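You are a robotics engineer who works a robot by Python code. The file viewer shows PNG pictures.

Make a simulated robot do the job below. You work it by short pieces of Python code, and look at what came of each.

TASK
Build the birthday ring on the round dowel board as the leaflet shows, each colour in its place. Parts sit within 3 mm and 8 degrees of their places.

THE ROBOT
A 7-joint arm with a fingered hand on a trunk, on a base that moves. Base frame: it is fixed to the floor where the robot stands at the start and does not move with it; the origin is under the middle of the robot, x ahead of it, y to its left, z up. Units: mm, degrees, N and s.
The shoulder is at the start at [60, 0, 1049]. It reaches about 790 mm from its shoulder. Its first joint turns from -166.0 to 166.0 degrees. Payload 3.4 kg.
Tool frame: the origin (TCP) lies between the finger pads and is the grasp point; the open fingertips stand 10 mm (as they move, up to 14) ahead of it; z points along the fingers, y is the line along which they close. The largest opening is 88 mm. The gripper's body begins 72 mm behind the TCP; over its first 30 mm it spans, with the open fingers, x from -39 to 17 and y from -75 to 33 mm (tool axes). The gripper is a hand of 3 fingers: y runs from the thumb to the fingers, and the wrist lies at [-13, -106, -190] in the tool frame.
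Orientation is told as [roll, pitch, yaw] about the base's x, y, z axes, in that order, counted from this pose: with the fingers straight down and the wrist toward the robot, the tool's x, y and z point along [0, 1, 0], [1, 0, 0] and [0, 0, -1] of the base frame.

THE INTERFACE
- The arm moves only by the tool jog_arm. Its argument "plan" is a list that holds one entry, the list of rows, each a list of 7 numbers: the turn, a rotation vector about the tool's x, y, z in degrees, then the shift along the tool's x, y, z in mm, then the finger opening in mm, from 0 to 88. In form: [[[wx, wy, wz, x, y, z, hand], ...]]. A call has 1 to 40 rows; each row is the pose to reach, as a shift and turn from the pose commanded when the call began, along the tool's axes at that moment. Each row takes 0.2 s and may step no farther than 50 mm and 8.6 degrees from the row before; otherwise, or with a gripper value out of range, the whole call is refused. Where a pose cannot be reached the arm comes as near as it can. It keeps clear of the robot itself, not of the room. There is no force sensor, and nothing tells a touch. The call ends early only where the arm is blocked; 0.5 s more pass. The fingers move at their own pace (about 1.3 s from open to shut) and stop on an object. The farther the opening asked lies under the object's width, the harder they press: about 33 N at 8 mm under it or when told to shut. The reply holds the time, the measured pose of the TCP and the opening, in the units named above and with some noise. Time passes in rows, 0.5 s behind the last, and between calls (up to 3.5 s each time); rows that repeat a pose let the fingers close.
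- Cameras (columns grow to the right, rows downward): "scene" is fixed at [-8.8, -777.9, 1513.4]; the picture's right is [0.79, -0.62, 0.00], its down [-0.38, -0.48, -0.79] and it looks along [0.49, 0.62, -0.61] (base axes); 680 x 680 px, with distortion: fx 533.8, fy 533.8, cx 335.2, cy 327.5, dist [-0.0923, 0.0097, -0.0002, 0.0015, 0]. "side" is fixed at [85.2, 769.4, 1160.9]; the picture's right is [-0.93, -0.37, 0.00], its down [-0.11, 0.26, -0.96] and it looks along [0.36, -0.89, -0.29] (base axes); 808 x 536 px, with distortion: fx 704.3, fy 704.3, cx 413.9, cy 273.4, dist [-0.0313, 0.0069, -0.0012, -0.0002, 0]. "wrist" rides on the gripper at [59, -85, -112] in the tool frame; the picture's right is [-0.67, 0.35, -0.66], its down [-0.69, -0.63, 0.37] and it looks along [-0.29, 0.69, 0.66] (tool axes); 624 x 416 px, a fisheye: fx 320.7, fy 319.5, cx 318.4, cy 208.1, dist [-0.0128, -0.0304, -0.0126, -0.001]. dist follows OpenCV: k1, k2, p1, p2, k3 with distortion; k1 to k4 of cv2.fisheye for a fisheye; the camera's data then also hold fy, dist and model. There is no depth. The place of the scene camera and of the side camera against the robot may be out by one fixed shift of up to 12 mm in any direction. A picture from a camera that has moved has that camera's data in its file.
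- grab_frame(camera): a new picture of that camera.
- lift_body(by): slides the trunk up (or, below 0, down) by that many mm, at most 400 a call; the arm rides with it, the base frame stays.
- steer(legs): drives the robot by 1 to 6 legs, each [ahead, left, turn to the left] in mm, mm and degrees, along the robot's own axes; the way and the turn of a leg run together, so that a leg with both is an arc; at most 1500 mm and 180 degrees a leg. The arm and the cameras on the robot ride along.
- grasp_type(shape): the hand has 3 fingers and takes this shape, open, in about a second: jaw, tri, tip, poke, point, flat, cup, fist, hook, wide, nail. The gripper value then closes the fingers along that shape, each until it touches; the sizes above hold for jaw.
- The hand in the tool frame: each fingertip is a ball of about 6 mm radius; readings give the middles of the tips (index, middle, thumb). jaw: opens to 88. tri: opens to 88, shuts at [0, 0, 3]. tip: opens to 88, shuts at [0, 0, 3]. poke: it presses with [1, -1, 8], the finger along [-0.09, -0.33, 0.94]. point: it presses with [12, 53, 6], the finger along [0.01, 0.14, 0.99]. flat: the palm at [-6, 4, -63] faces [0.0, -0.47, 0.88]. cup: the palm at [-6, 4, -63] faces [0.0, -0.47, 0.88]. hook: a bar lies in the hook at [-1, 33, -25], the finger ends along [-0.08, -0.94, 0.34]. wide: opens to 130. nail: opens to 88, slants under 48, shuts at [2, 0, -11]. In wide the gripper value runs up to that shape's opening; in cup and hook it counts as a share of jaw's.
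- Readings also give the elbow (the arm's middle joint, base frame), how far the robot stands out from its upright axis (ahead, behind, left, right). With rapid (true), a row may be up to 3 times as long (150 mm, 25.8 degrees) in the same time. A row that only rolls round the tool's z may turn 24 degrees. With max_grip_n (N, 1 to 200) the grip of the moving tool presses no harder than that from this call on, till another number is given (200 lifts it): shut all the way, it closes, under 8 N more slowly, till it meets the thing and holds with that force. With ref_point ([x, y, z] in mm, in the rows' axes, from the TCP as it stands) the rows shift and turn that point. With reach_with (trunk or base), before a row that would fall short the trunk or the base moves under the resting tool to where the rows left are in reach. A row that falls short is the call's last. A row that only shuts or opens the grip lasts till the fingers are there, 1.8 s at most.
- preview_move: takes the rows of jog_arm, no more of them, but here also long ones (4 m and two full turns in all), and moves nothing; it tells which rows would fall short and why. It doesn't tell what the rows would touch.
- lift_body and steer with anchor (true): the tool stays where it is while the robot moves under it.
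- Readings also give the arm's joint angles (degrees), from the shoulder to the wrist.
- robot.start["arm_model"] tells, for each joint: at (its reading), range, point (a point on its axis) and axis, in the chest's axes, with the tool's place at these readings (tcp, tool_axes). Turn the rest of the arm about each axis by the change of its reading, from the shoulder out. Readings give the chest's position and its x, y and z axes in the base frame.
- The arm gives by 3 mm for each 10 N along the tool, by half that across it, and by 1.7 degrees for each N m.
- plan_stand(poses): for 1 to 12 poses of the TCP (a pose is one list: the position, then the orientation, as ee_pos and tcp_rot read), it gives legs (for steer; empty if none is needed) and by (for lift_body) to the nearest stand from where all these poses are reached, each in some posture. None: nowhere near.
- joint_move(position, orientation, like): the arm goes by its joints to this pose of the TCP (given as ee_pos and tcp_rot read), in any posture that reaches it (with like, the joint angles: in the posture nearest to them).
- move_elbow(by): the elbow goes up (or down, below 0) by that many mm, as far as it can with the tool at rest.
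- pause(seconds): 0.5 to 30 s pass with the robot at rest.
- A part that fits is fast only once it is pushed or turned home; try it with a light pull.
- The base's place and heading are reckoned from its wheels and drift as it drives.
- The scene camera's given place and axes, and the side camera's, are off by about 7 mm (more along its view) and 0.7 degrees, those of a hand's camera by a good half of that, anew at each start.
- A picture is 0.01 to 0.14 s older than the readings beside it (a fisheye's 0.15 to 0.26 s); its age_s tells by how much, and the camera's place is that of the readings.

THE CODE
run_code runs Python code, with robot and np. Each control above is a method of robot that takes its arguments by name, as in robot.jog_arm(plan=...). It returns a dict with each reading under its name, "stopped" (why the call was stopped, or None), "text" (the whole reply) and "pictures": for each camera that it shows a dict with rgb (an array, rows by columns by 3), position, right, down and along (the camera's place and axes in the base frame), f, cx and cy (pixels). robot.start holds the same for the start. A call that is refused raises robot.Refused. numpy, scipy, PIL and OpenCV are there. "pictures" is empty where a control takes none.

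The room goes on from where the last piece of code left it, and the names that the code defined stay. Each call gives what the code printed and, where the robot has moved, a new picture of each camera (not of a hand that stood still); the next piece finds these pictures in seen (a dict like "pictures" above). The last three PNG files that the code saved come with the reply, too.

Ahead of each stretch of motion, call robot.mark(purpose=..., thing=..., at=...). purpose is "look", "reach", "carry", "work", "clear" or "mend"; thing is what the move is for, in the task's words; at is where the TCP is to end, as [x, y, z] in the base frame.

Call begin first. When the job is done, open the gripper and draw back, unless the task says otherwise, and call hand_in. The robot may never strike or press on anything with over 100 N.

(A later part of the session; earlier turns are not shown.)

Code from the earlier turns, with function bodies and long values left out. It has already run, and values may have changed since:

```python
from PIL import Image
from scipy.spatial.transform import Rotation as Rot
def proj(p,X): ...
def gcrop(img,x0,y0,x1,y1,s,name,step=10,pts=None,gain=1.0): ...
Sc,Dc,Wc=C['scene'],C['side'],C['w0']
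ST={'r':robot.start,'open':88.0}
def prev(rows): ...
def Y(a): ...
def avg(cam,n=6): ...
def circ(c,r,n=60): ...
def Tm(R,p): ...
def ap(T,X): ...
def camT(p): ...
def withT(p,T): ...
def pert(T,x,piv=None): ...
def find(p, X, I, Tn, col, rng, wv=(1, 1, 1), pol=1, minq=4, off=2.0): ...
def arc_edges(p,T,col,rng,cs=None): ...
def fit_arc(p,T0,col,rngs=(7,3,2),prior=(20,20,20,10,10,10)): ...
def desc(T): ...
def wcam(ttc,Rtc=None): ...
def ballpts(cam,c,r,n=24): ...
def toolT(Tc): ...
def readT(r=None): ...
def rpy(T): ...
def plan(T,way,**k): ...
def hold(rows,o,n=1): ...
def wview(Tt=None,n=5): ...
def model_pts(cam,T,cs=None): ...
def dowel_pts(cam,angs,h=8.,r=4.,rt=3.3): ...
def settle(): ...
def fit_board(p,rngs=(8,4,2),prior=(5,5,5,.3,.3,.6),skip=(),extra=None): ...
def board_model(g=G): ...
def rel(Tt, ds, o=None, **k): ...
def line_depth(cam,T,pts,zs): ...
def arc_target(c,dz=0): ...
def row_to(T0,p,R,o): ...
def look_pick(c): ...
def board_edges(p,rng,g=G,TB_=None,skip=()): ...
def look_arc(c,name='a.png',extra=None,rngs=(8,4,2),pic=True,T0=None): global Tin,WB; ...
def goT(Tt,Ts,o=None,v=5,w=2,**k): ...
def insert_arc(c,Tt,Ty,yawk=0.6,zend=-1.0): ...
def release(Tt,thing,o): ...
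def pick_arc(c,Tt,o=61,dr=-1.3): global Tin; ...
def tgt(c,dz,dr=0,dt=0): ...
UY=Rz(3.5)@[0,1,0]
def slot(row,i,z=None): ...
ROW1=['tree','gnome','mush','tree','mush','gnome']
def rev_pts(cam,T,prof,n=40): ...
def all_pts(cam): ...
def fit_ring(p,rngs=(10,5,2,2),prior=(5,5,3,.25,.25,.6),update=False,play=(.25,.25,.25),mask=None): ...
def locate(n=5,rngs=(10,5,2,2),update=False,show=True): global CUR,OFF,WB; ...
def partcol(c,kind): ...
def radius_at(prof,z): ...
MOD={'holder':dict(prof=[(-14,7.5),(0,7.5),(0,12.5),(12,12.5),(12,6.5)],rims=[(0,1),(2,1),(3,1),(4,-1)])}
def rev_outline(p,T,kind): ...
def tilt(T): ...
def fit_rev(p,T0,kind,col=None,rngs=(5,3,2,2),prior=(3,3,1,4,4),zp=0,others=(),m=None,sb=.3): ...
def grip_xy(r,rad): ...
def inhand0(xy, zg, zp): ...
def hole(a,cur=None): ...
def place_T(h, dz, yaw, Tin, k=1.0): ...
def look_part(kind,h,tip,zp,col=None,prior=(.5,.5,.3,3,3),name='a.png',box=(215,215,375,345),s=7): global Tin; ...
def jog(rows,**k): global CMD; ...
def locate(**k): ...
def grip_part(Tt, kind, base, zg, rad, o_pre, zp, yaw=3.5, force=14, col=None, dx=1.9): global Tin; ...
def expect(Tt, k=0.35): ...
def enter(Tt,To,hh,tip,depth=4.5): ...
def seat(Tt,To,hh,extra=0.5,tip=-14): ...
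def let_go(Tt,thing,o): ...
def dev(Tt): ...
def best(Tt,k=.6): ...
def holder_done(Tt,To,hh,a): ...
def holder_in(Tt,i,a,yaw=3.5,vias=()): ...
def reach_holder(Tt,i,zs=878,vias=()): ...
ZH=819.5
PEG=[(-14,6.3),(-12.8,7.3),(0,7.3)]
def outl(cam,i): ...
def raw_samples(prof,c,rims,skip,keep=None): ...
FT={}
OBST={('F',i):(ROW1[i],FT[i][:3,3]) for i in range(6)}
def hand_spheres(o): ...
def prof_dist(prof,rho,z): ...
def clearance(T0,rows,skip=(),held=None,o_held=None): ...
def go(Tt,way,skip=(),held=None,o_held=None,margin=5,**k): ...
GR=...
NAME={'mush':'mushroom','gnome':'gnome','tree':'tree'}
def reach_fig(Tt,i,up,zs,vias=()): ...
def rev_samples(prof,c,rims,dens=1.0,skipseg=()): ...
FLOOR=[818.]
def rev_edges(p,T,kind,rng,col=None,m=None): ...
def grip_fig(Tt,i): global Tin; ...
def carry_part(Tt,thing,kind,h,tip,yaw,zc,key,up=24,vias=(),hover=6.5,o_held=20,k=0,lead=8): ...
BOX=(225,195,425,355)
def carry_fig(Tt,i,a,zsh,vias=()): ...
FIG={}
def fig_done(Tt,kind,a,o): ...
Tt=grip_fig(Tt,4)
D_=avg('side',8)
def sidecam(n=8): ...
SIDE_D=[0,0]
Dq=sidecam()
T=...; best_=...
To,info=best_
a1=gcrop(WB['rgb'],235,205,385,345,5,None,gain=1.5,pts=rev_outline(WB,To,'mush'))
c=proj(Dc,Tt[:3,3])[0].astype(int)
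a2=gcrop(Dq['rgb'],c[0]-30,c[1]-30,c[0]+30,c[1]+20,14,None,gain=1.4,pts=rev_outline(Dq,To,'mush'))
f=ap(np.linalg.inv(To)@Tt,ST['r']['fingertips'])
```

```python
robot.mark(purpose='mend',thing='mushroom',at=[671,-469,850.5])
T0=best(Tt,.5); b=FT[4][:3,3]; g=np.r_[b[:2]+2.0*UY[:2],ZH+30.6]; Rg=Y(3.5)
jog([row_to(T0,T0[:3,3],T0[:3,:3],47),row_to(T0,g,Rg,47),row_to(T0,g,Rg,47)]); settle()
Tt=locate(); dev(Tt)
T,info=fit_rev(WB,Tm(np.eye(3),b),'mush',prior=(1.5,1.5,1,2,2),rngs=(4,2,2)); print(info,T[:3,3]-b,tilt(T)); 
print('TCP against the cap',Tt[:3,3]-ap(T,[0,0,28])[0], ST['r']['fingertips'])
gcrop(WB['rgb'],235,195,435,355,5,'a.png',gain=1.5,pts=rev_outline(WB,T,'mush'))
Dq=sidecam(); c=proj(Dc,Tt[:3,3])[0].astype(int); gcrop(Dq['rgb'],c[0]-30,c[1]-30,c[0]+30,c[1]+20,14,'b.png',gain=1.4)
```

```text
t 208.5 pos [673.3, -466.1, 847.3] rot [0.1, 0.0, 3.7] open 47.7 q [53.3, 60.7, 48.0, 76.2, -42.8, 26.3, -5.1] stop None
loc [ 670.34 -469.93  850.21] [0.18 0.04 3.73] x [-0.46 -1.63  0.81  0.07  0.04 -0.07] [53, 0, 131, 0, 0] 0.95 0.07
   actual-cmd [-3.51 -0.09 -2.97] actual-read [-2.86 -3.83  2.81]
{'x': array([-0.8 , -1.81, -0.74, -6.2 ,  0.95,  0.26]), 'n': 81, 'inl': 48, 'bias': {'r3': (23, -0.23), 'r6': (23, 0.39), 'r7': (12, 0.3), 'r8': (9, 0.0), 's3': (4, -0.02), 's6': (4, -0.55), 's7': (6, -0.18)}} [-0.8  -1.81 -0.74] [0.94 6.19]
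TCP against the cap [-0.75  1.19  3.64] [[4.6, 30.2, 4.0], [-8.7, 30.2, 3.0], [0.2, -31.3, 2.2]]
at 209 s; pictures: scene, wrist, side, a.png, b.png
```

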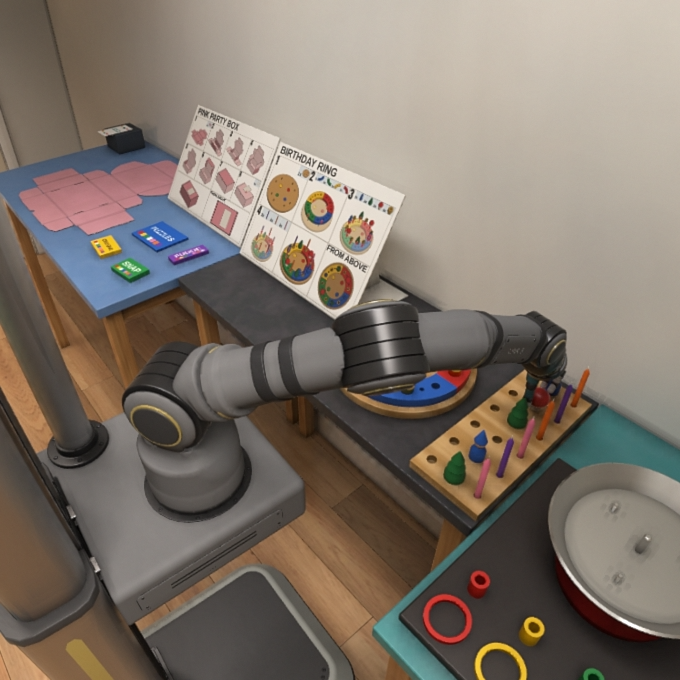

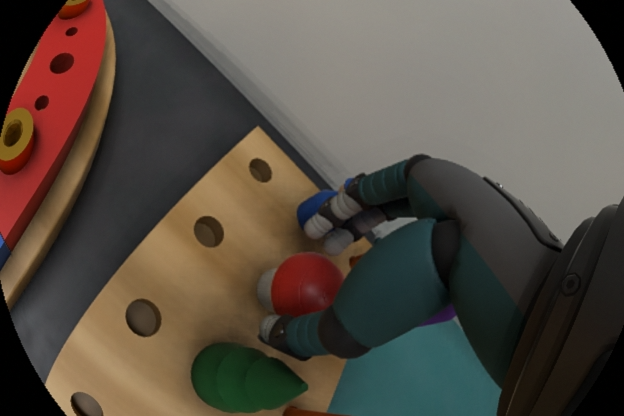

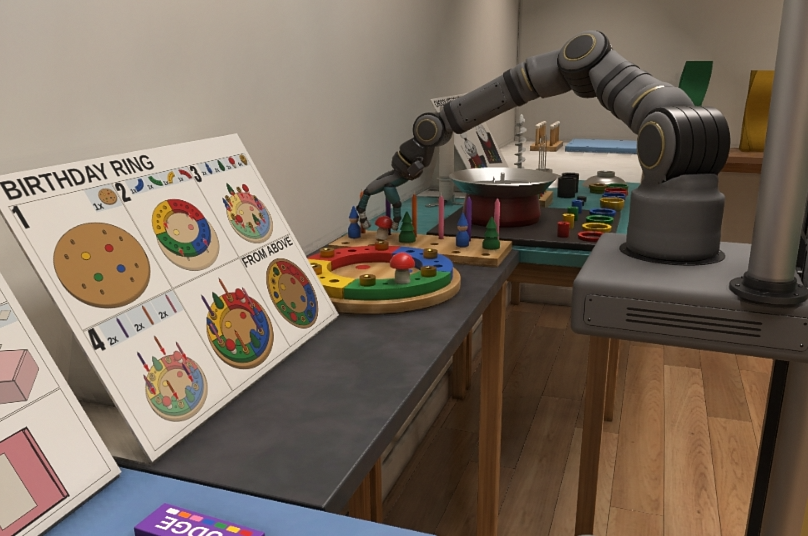

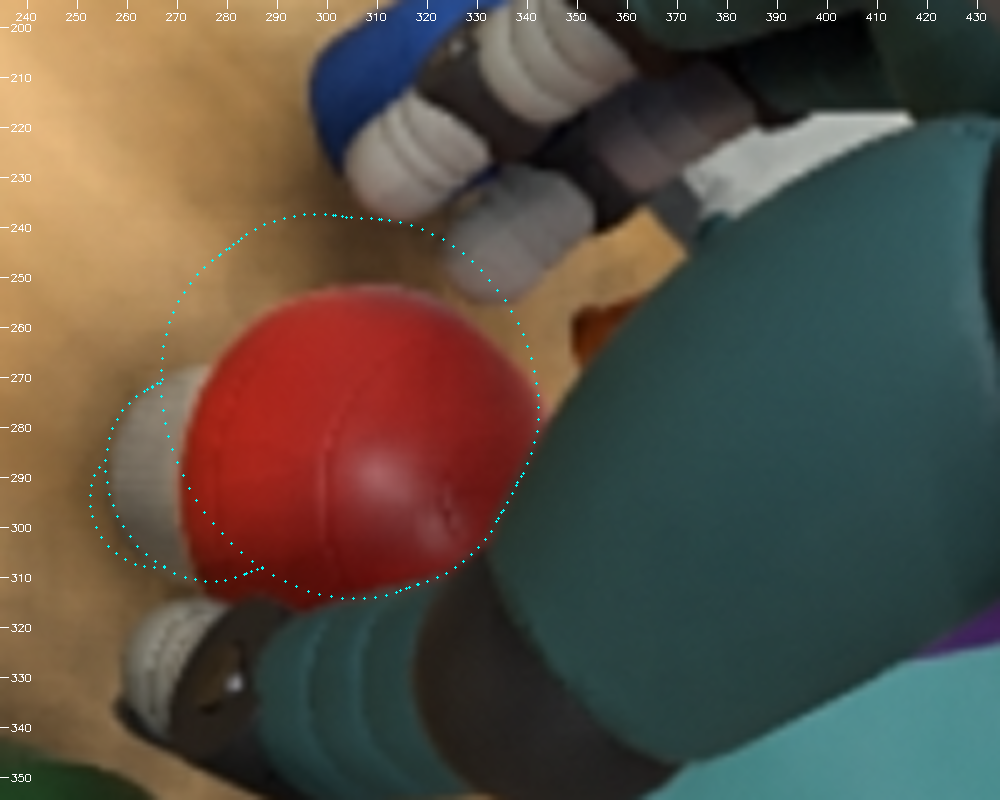

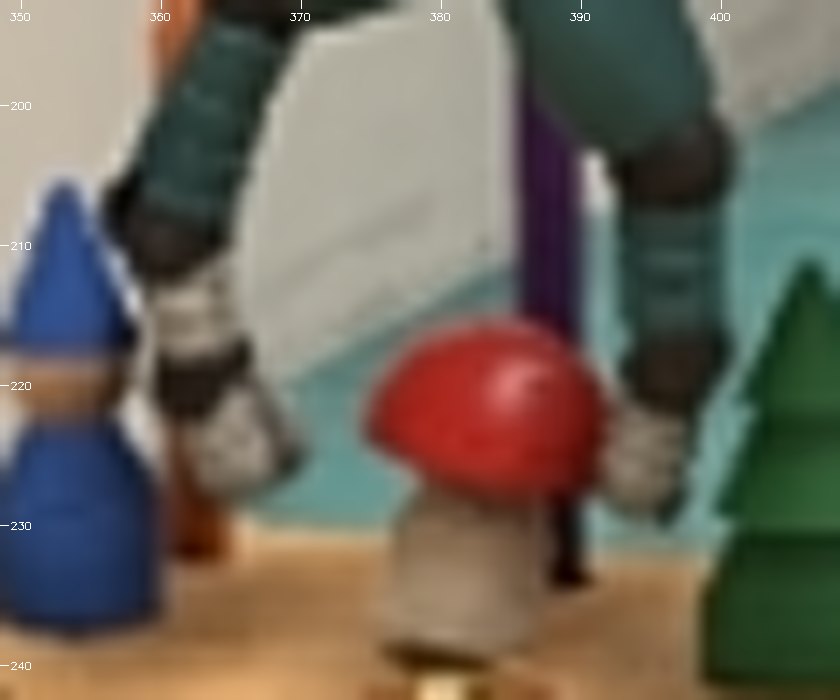

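```python
best_=None
for tx,ty in((-12,0),(-11,-5),(-11,5),(-8,-8)):
    T0=Tm(Rot.from_rotvec([-ty,tx,0],degrees=True).as_matrix(),b+[-1,0,.5])
    T,info=fit_rev(WB,T0,'mush',zp=0,prior=(1,1,.7,5,5),rngs=(6,3,2,2),others=[(Dq,.5)])
    if best_ is None or info['inl']>best_[1]['inl']: best_=(T,info)
T,info=best_; print(info,T[:3,3]-b,tilt(T),ap(T,[0,0,28])[0]-b)
g=np.r_[b[0]+.3,(b[1]+ap(T,[0,0,28])[0][1])/2+2.0,ZH+30.6]; T0=best(Tt,.5)
r=jog([row_to(T0,g,Rg,44),row_to(T0,g,Rg,41),row_to(T0,g,Rg,38),row_to(T0,g,Rg,0)],max_grip_n=8); settle(); Tt=locate(); print(r['fingertips'],ST['r']['fingertips'])
Dq=sidecam(); best_=None
for tx,dz in((0,0),(-5,0),(0,3),(-5,3)):
    T0=Tm(Rot.from_rotvec([0,tx,0],degrees=True).as_matrix(),b+[0,0,dz])
    T,info=fit_rev(WB,T0,'mush',zp=10,prior=(2,2,1.5,5,5),rngs=(6,3,2,2),others=[(Dq,.5)])
    if best_ is None or info['inl']>best_[1]['inl']: best_=(T,info)
To,info=best_; print(info,To[:3,3]-b,tilt(To)); Tin=np.linalg.inv(Tt)@To
f=ap(np.linalg.inv(Tin),ST['r']['fingertips']); print('tips in the part frame',f,np.hypot(f[:,0],f[:,1]))
a1=gcrop(WB['rgb'],235,205,385,345,5,None,gain=1.5,pts=rev_outline(WB,To,'mush'))
c=proj(Dc,Tt[:3,3])[0].astype(int); a2=gcrop(Dq['rgb'],c[0]-30,c[1]-30,c[0]+30,c[1]+20,14,None,gain=1.4,pts=rev_outline(Dq,To,'mush'))
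Image.fromarray(np.hstack([a1,a2])).save('a.png')
```

```text
{'x': array([ 0.14, -1.02,  0.55,  1.38, -0.62,  0.05]), 'n': 83, 'inl': 66, 'bias': {'r3': (27, -0.07), 'r6': (33, -0.01), 'r7': (6, -0.12), 'r8': (7, -0.14), 's3': (2, 1.11), 's6': (2, 1.0), 's7': (6, 0.24)}} [-0.86 -1.02  1.05] [-11.53  -6.31] [-6.49 -4.11 28.3 ]
t 210.7 pos [674.1, -468.6, 849.4] rot [0.1, 0.0, 3.8] open 31.2 q [53.4, 60.9, 48.2, 75.6, -42.7, 26.7, -5.6] stop None
loc [ 670.9  -472.    850.85] [0.13 0.11 3.74] x [-0.7  -1.4  -0.55  0.03  0.01 -0.06] [53, 0, 130, 0, 0] 0.95 0.07
   actual-cmd [-3.59  0.08 -2.42] actual-read [-3.1  -3.6   1.45]
[[5.9, 20.0, 2.9], [-9.0, 20.7, 2.8], [-0.1, -24.2, 3.8]] [[4.7, 20.0, 3.7], [-9.0, 20.7, 2.8], [-0.1, -24.2, 3.8]]
{'x': array([ 0.28, -0.  ,  1.32,  2.82,  1.05,  0.04]), 'n': 103, 'inl': 89, 'bias': {'r3': (29, 0.08), 'r6': (30, -0.15), 'r7': (11, 0.19), 'r8': (18, -0.24), 's3': (5, 0.15), 's6': (4, 0.38), 's7': (6, 0.03)}} [0.09 0.49 1.31] [-3.94 -2.81]
tips in the part frame [[ 20.75   7.14  24.64]
 [ 22.46  -6.42  26.06]
 [-22.91  -0.54  28.  ]] [21.95 23.36 22.91]
at 211 s; pictures: scene, wrist, side, a.png
```

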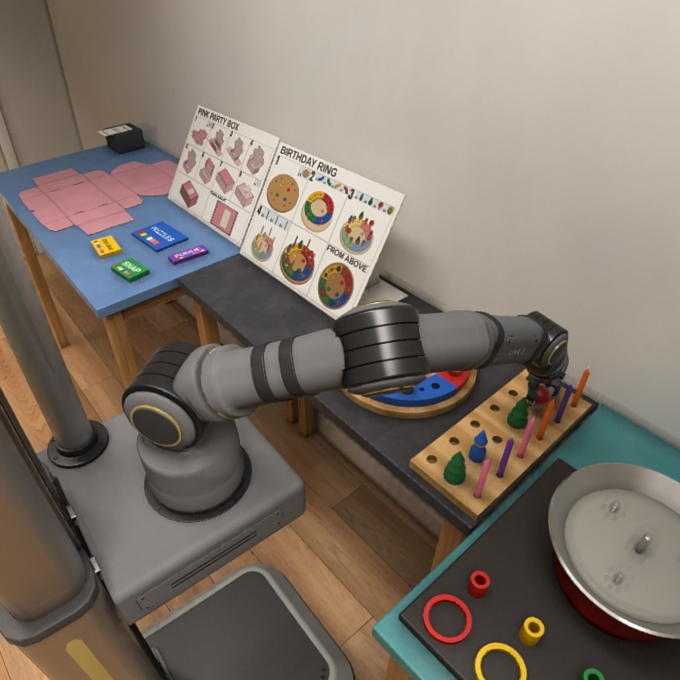

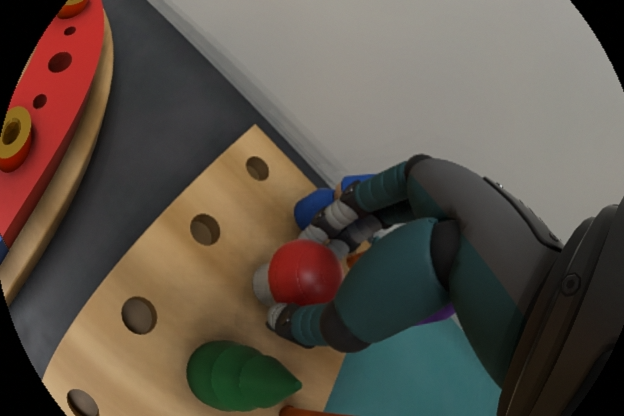

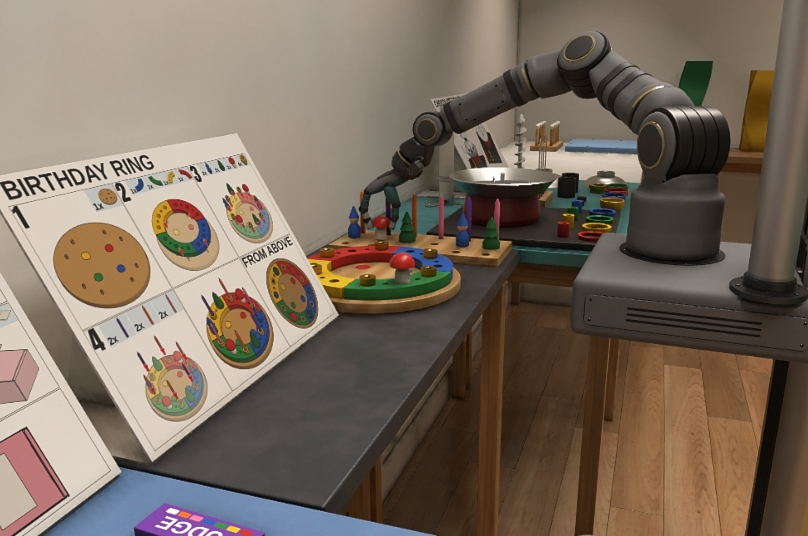

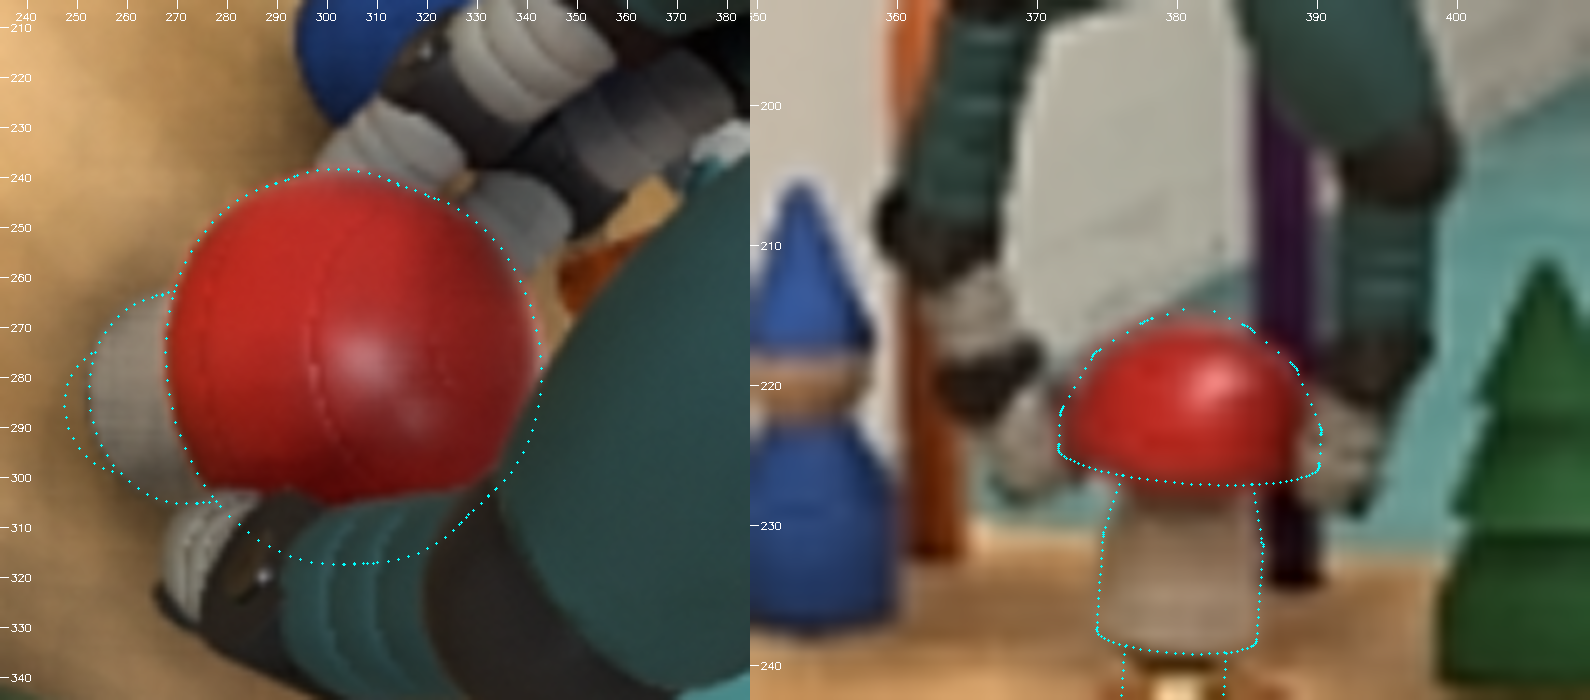

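```python
Tin=np.linalg.inv(Tt)@Tm(np.eye(3),[.4,-.3,-.6])@To
def carry_fig(Tt,i,a,zsh,vias=(),k=0):
    kind=ROW1[i]; gr=GR[kind]; zt=Tin[2,3]
    carry_part(best(Tt),NAME[kind],kind,hole(a),-14,3.5,zsh+zt,('F',i),o_held=2*gr['rad']-7,vias=[((x,y,z+zt),yw) for x,y,z,yw in vias],k=k)
    FLOOR[0]=838.8
    Tt,To,hh=look_part(kind,a,-14,gr['zp'],prior=(1,1,.5,3,3),box=BOX,s=5); dev(Tt)
    return Tt,To,hh
Tt,To,hh=carry_fig(Tt,4,-41.5,873,k=.9)
print(ST['r']['fingertips'])
Dq=sidecam(); c=proj(Dc,To[:3,3])[0].astype(int); gcrop(Dq['rgb'],c[0]-25,c[1]-35,c[0]+25,c[1]+20,16,'b.png',gain=1.4,pts=np.vstack([rev_outline(Dc,To,'mush'),proj(Dc,circ(hh,8,20))]))
```

```text
clear [(10.8, ('F', 5)), (15.4, ('F', 3)), (19.3, ('C', 4))] 11
t 213.9 pos [654.0, -298.5, 887.4] rot [-2.3, 3.5, 3.2] open 24.6 q [30.4, 40.5, 36.9, 92.3, -48.6, 25.6, 28.3] stop None
loc [ 651.85 -301.5   888.63] [-2.13  3.59  3.36] x [ 0.25 -0.7  -0.77  0.07  0.09  0.15] [109, 184, 169, 2, 0] 0.99 0.09
   actual-cmd [-1.79  1.02 -3.77] actual-read [-2.15 -2.9   1.23]
fit {'x': array([ 2.47, -1.67,  0.91, -1.12, -2.55, -0.3 ]), 'n': 78, 'inl': 59, 'bias': {'r1': (1, -0.23), 'r3': (11, 0.02), 'r6': (25, -0.11), 'r7': (12, -0.09), 'r8': (16, 0.2), 's3': (4, 0.12), 's6': (3, 0.26), 's7': (6, 0.55)}}
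tip-hole [ 5.86 -1.18  6.18] shoulder-hole [ 5.09 -0.99 20.15] tilt [-3.17  0.78] in hand [-3.27  1.4   2.76]
[[5.0, 16.5, 4.0], [-9.6, 18.4, 3.1], [-0.4, -20.9, 2.1]]
at 214 s; pictures: scene, wrist, side, a.png, b.png
```

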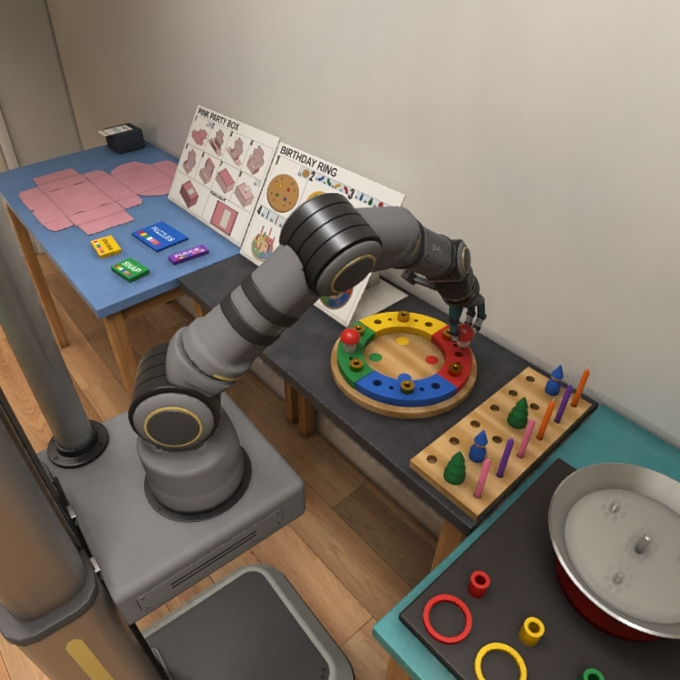

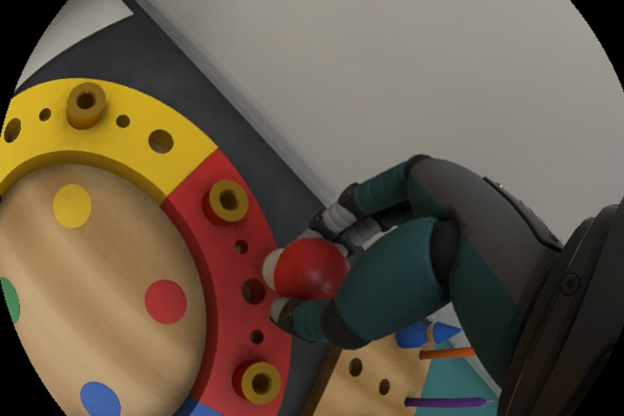

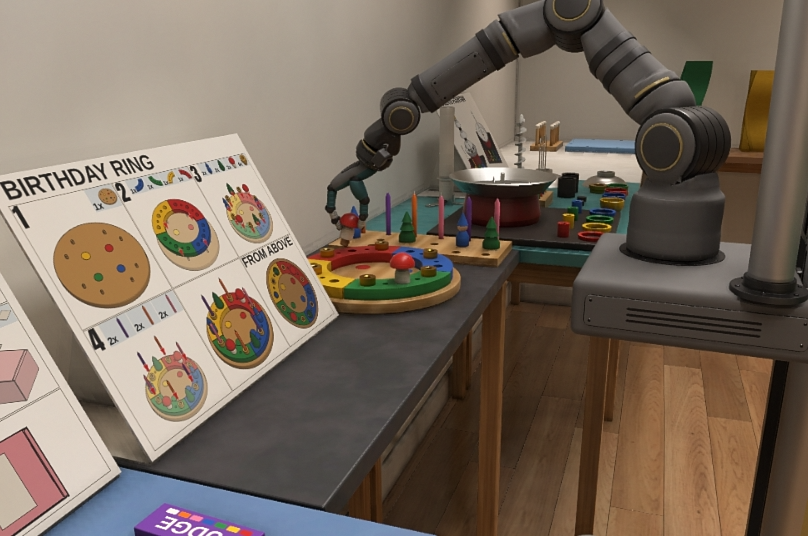

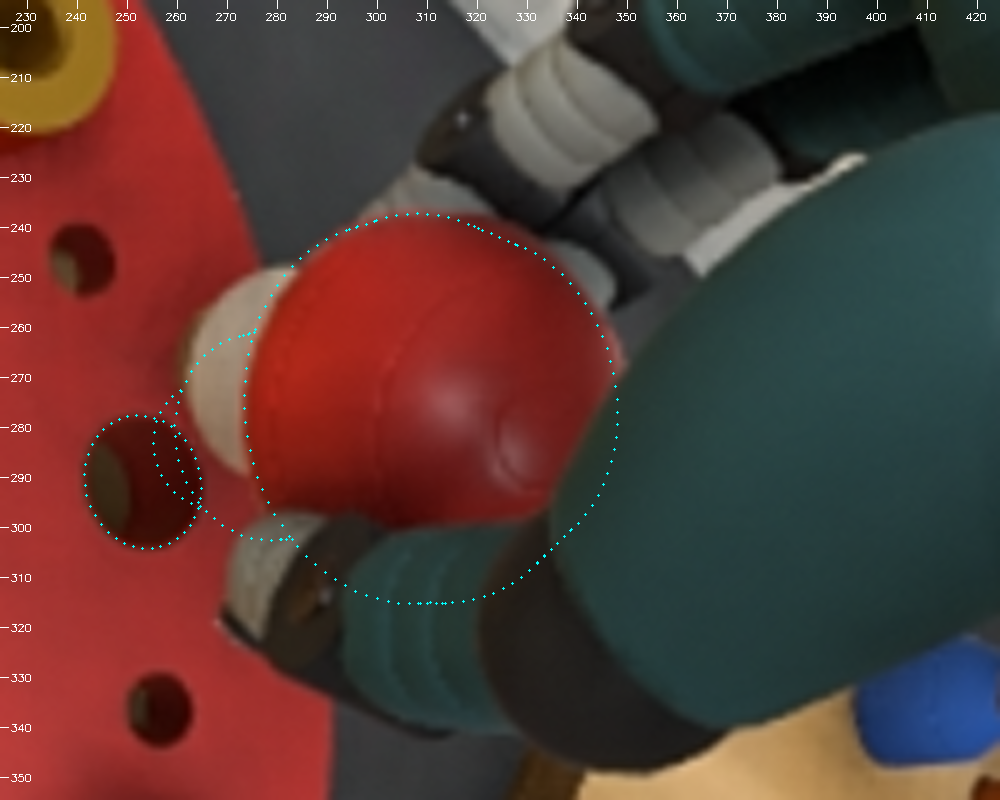

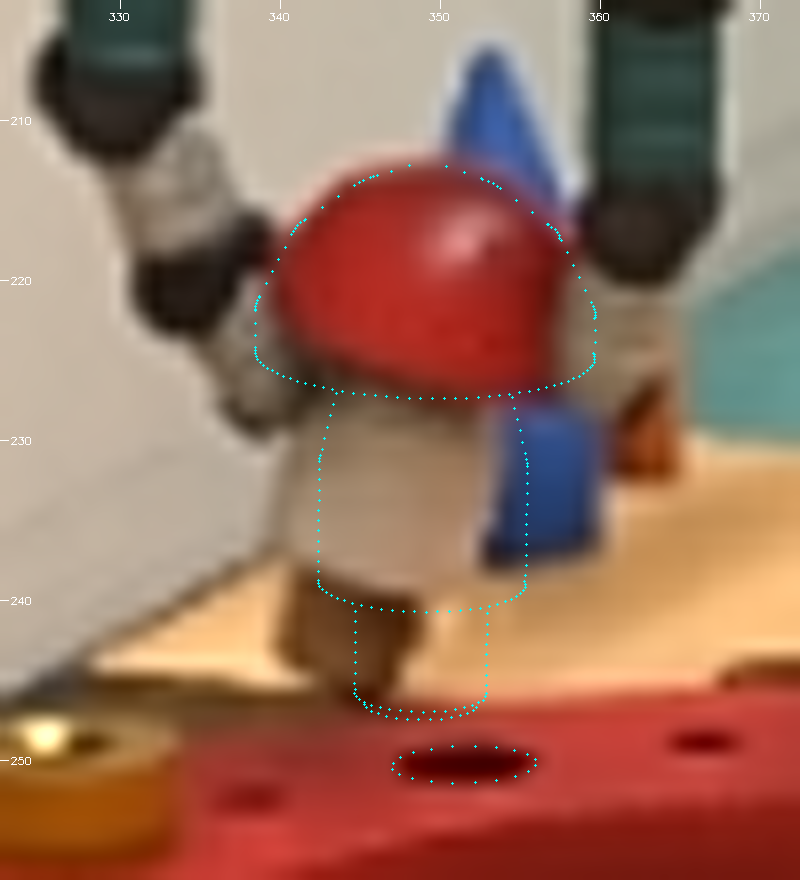

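```python
def scenecam(n=8): return withT(avg('scene',n),camT(Sc))
def fit_multi(To,kind,zp,inits,prior=(2,2,2,5,5),cams=None,col=None,rngs=(6,3,2,2)):
    cams=cams if cams is not None else [(sidecam(),.5)]; best_=None
    for tx,ty in inits:
        T0=pert(To,np.r_[0,0,0,-ty,tx,0],ap(To,[0,0,zp])[0])
        T,info=fit_rev(WB,T0,kind,col,zp=zp,prior=prior,rngs=rngs,others=cams)
        if best_ is None or info['inl']>best_[1]['inl']: best_=(T,info)
    return best_
def show3(To,kind,name='a.png',box=(235,205,385,345)):
    a1=gcrop(WB['rgb'],*box,5,None,gain=1.5,pts=rev_outline(WB,To,kind)); ims=[a1]
    for q in(sidecam(),scenecam()):
        c=proj(q,ap(To,[0,0,MOD[kind]['prof'][-1][0]*.35]))[0].astype(int); h=35 if kind=='candle' else 25; s=700//(2*h)
        ims.append(gcrop(q['rgb'],c[0]-20,c[1]-h,c[0]+20,c[1]+h,s,None,gain=1.4,pts=rev_outline(q,To,kind)[::2]))
    Image.fromarray(np.hstack([i[:700] for i in ims])).save(name)
To2,info=fit_multi(To,'mush',30,[(-14,0),(-14,-6),(-14,6),(-18,0),(-10,-3)]); print(info,tilt(To2),'tip-hole',ap(To2,[0,0,-14])[0]-hh)
f=ap(np.linalg.inv(To2)@Tt,ST['r']['fingertips']); print('tips in the part frame',f,np.hypot(f[:,0],f[:,1]))
show3(To2,'mush')
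```

```text
{'x': array([-1.05,  0.18,  1.76,  7.12,  1.56, -0.21]), 'n': 97, 'inl': 74, 'bias': {'r1': (11, -1.49), 'r3': (25, 0.2), 'r6': (34, -0.01), 'r7': (13, 0.26), 'r8': (4, -0.11), 's6': (4, -0.26), 's7': (6, 0.2)}} [-15.42  -6.03] tip-hole [14.22  4.23  9.74]
tips in the part frame [[ 12.81   8.18  17.91]
 [ 16.5   -5.96  19.93]
 [-21.15   0.79  32.86]] [15.2  17.54 21.17]
at 214 s; pictures: a.png
```

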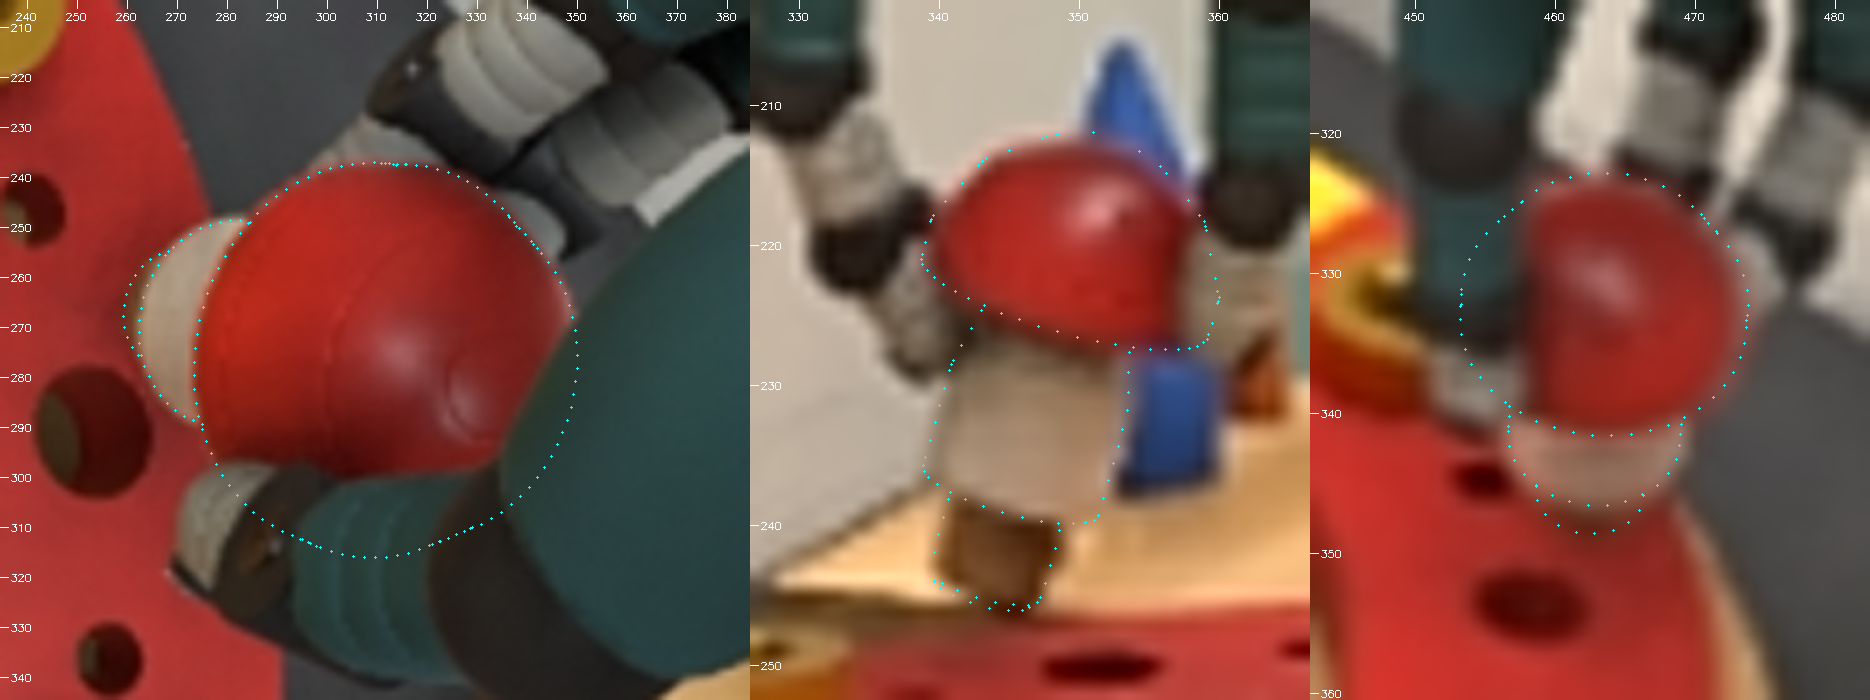

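```python
Tin=np.linalg.inv(Tt)@To2
def upright(Tt,To,hh,dz):
    v=np.cross(To[:3,2],[0,0,1]); v=v/max(np.linalg.norm(v),1e-9)*np.arcsin(np.linalg.norm(v)); R=Rot.from_rotvec(v).as_matrix()@Tt[:3,:3]
    return Tm(R,hh+[0,0,dz]-R@(np.linalg.inv(Tt)@To)[:3,3])
A=upright(Tt,To2,hh,14+6); print(A[:3,3],rpy(A))
robot.mark(purpose='carry',thing='mushroom',at=[*map(float,A[:3,3]-[0,0,20])])
go(best(Tt),[(A[:3,3],A[:3,:3],0)],held='mush',o_held=25,margin=3,w=4) if False else None
rows=plan(best(Tt),[(A[:3,3],A[:3,:3],0)],w=4); print(prev(rows),clearance(Tt,rows,held='mush',o_held=25))
jog(rows); settle(); Tt=locate(); dev(Tt)
To,info=fit_multi(Tt@Tin,'mush',30,[(0,0),(-4,0),(4,0)],prior=(1.5,1.5,1,4,4)); hh=hole(-41.5,CUR); Tin=np.linalg.inv(Tt)@To
print(info,tilt(To),'tip-hole',ap(To,[0,0,-14])[0]-hh,ST['r']['fingertips']); show3(To,'mush')
```

```text
[ 648.89 -301.33  886.59] [-7.57 19.53  2.25]
every row is in reach
fingertips at the last pose, as now bent (base frame): [[665.0, -294.0, 875.0], [668.0, -308.0, 878.0], [631.0, -300.0, 890.0]] [(26.3, ('H', -11.5)), (32.2, ('H', -71.5)), (69.7, 'wall')]
t 215.9 pos [651.0, -298.9, 884.5] rot [-7.8, 19.6, 2.2] open 26.4 q [24.2, 51.2, 39.8, 72.5, -46.1, 52.9, 18.8] stop None
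loc [ 649.51 -301.48  886.  ] [-7.4  20.03  2.26] x [-0.39  0.92 -0.7   0.27  0.44 -0.04] [149, 199, 141, 61, 0] 0.94 0.11
   actual-cmd [-1.42  0.05 -4.12] actual-read [-2.79 -1.28  1.3 ]
{'x': array([ 0.05,  0.16,  0.12, -2.25, -0.73, -0.09]), 'n': 90, 'inl': 71, 'bias': {'r1': (12, -1.05), 'r3': (22, 0.21), 'r6': (32, 0.01), 'r7': (9, -0.05), 'r8': (5, -0.32), 's6': (4, -0.02), 's7': (6, 0.24)}} [-0.23  2.11] tip-hole [ 0.82 -1.66  5.55] [[3.6, 16.7, 2.8], [-9.2, 19.7, 3.5], [1.5, -20.9, 2.2]]
at 216 s; pictures: scene, wrist, side, a.png
```

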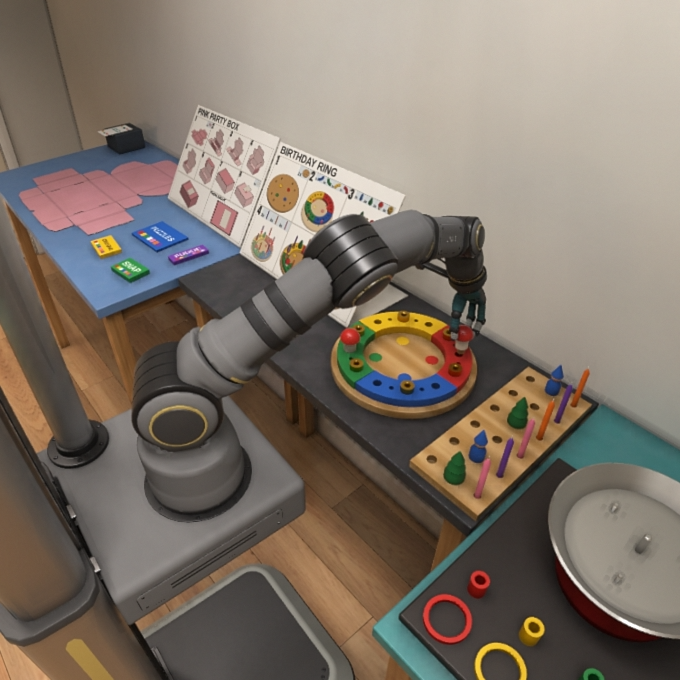

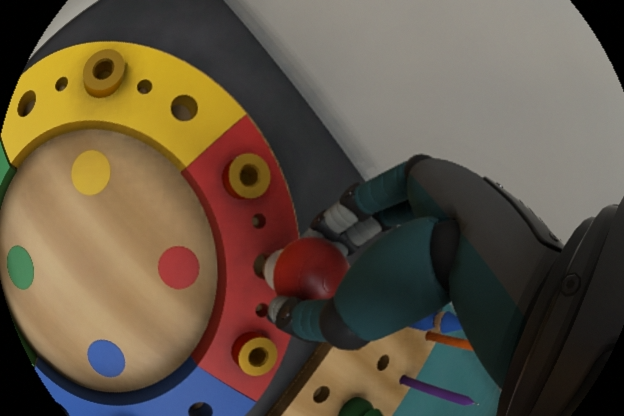

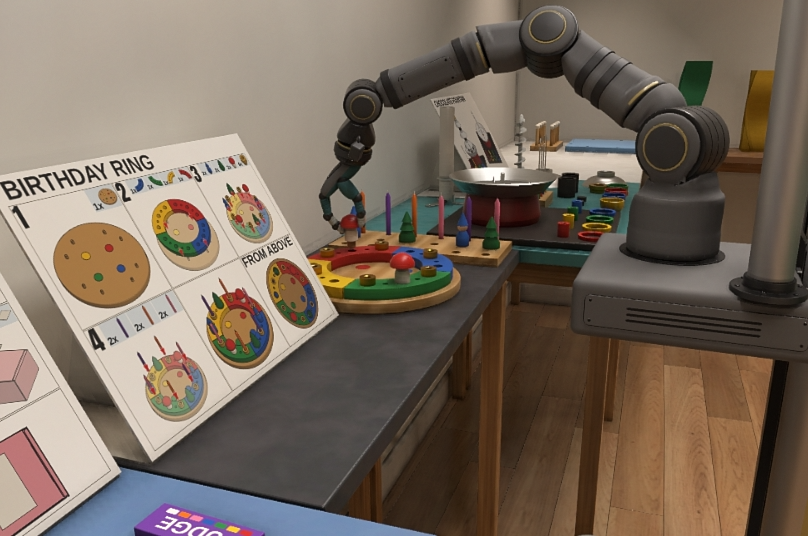

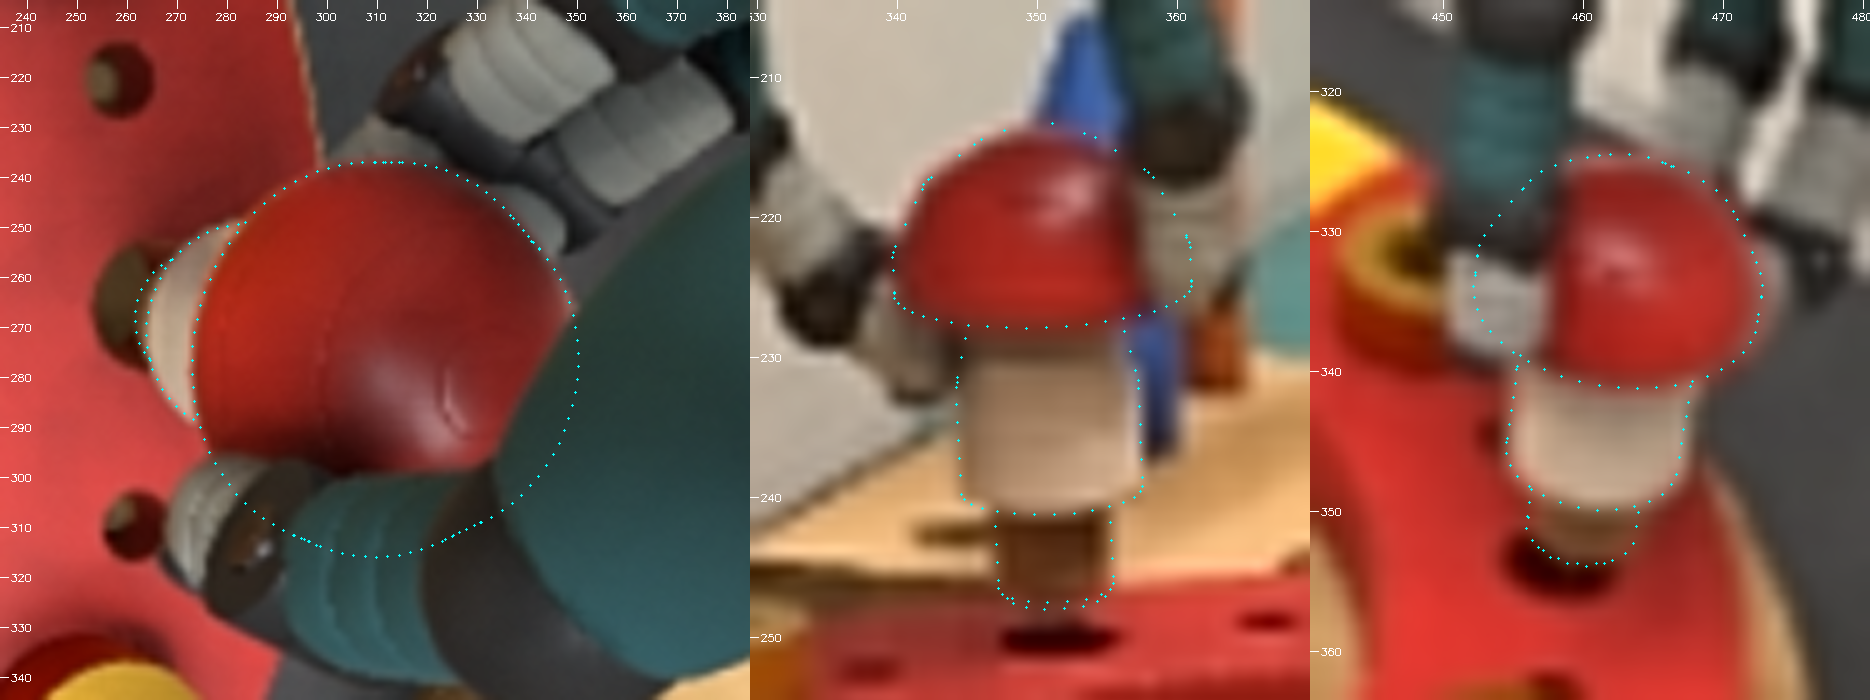

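```python
enter(Tt,Tm(np.eye(3),[.3,.1,0])@To,hh,-14,depth=6)
Tt=locate()
To,info=fit_multi(Tt@Tin,'mush',30,[(0,0),(-4,0),(4,0)],prior=(1.5,1.5,1.5,4,4)); hh=hole(-41.5,CUR); Tin=np.linalg.inv(Tt)@To
print(info,tilt(To),'tip-hole',ap(To,[0,0,-14])[0]-hh,ST['r']['fingertips']); show3(To,'mush')
```

```text
t 218.0 pos [650.1, -298.5, 873.6] rot [-7.7, 19.6, 2.2] open 27.1 q [23.7, 52.0, 38.9, 73.1, -46.7, 51.4, 19.7] stop None
loc [ 648.64 -300.13  874.16] [-7.48 19.76  2.25] x [ 0.84  0.57 -1.54  0.2   0.17 -0.02] [144, 190, 117, 29, 0] 0.97 0.11
   actual-cmd [-1.46 -0.2  -4.2 ] actual-read [-1.56 -1.63  0.46]
{'x': array([ 0.23, -0.62,  0.36,  1.09,  0.63, -0.12]), 'n': 80, 'inl': 68, 'bias': {'r3': (24, 0.06), 'r6': (33, -0.06), 'r7': (9, 0.11), 'r8': (4, -0.65), 's6': (4, 0.01), 's7': (6, 0.12)}} [0.13 1.09] tip-hole [-0.09 -0.13 -5.93] [[3.6, 16.7, 2.8], [-9.2, 19.7, 3.5], [-1.5, -20.8, 1.7]]
at 218 s; pictures: scene, wrist, side, a.png
```

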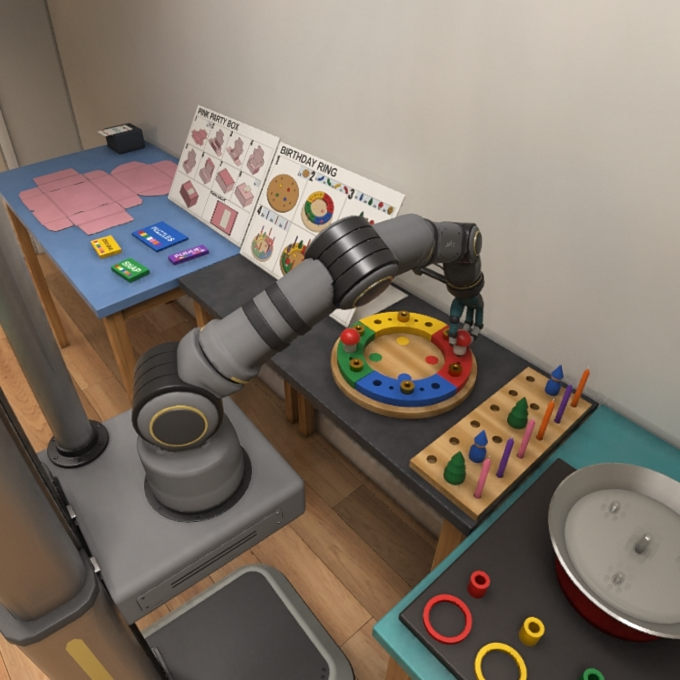

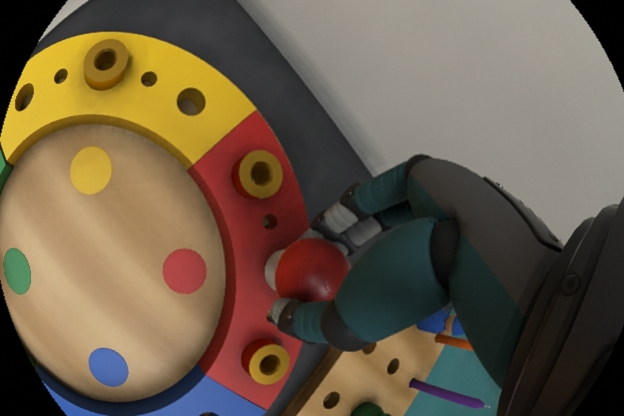

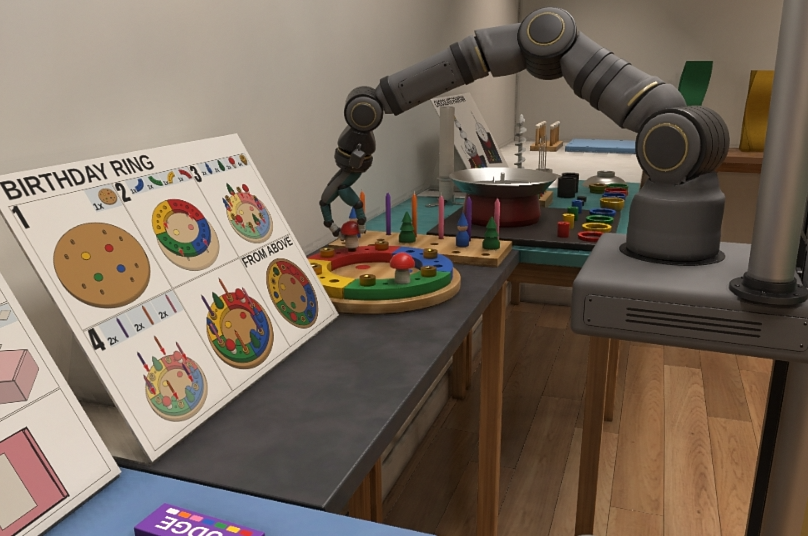

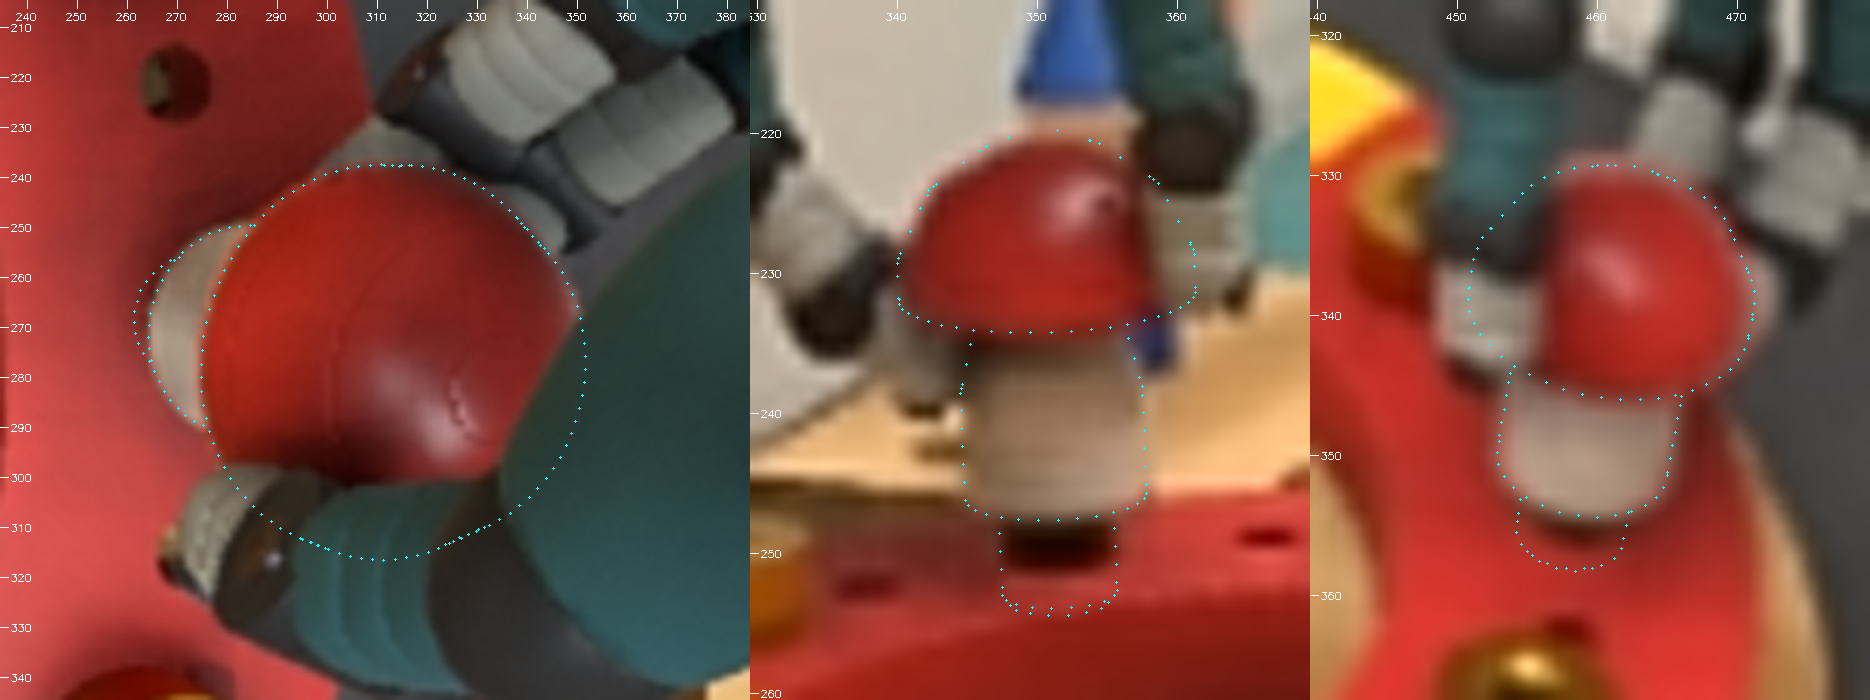

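```python
robot.mark(purpose='carry',thing=NAME['mush'],at=[648.6,-300.1,865.8])
seat(Tt,To,hh); settle()
Tt=locate(); dev(Tt)
To2,info=fit_multi(Tt@Tin,'mush',27,[(0,0)],prior=(1.5,1.5,2,3,3))
print(info, To2[:3,3]-hole(-41.5,CUR), tilt(To2), Tt[:3,3], ST['r']['fingertips'])
show3(To2,'mush')
```

```text
t 220.0 pos [650.2, -296.5, 866.0] rot [-7.7, 19.5, 2.2] open 27.3 q [23.3, 52.6, 38.3, 73.5, -47.1, 50.3, 20.2] stop None
loc [ 648.34 -299.43  866.39] [-7.52 19.65  2.27] x [ 0.64 -0.73 -1.81  0.26  0.16  0.07] [139, 181, 106, 12, 0] 0.98 0.1
   actual-cmd [-1.82  0.54 -3.19] actual-read [-1.76 -2.93  0.19]
{'x': array([-0.2 ,  0.08,  0.23, -0.59, -0.33,  0.02]), 'n': 78, 'inl': 66, 'bias': {'r3': (23, 0.03), 'r6': (32, 0.04), 'r7': (9, -0.16), 'r8': (4, -0.57), 's6': (4, 0.14), 's7': (6, 0.03)}} [-0.26  0.73  0.53] [-0.31  1.71] [ 648.34 -299.43  866.39] [[3.6, 16.7, 2.8], [-9.2, 19.7, 3.5], [-0.2, -21.6, 2.4]]
at 220 s; pictures: scene, wrist, side, a.png
```

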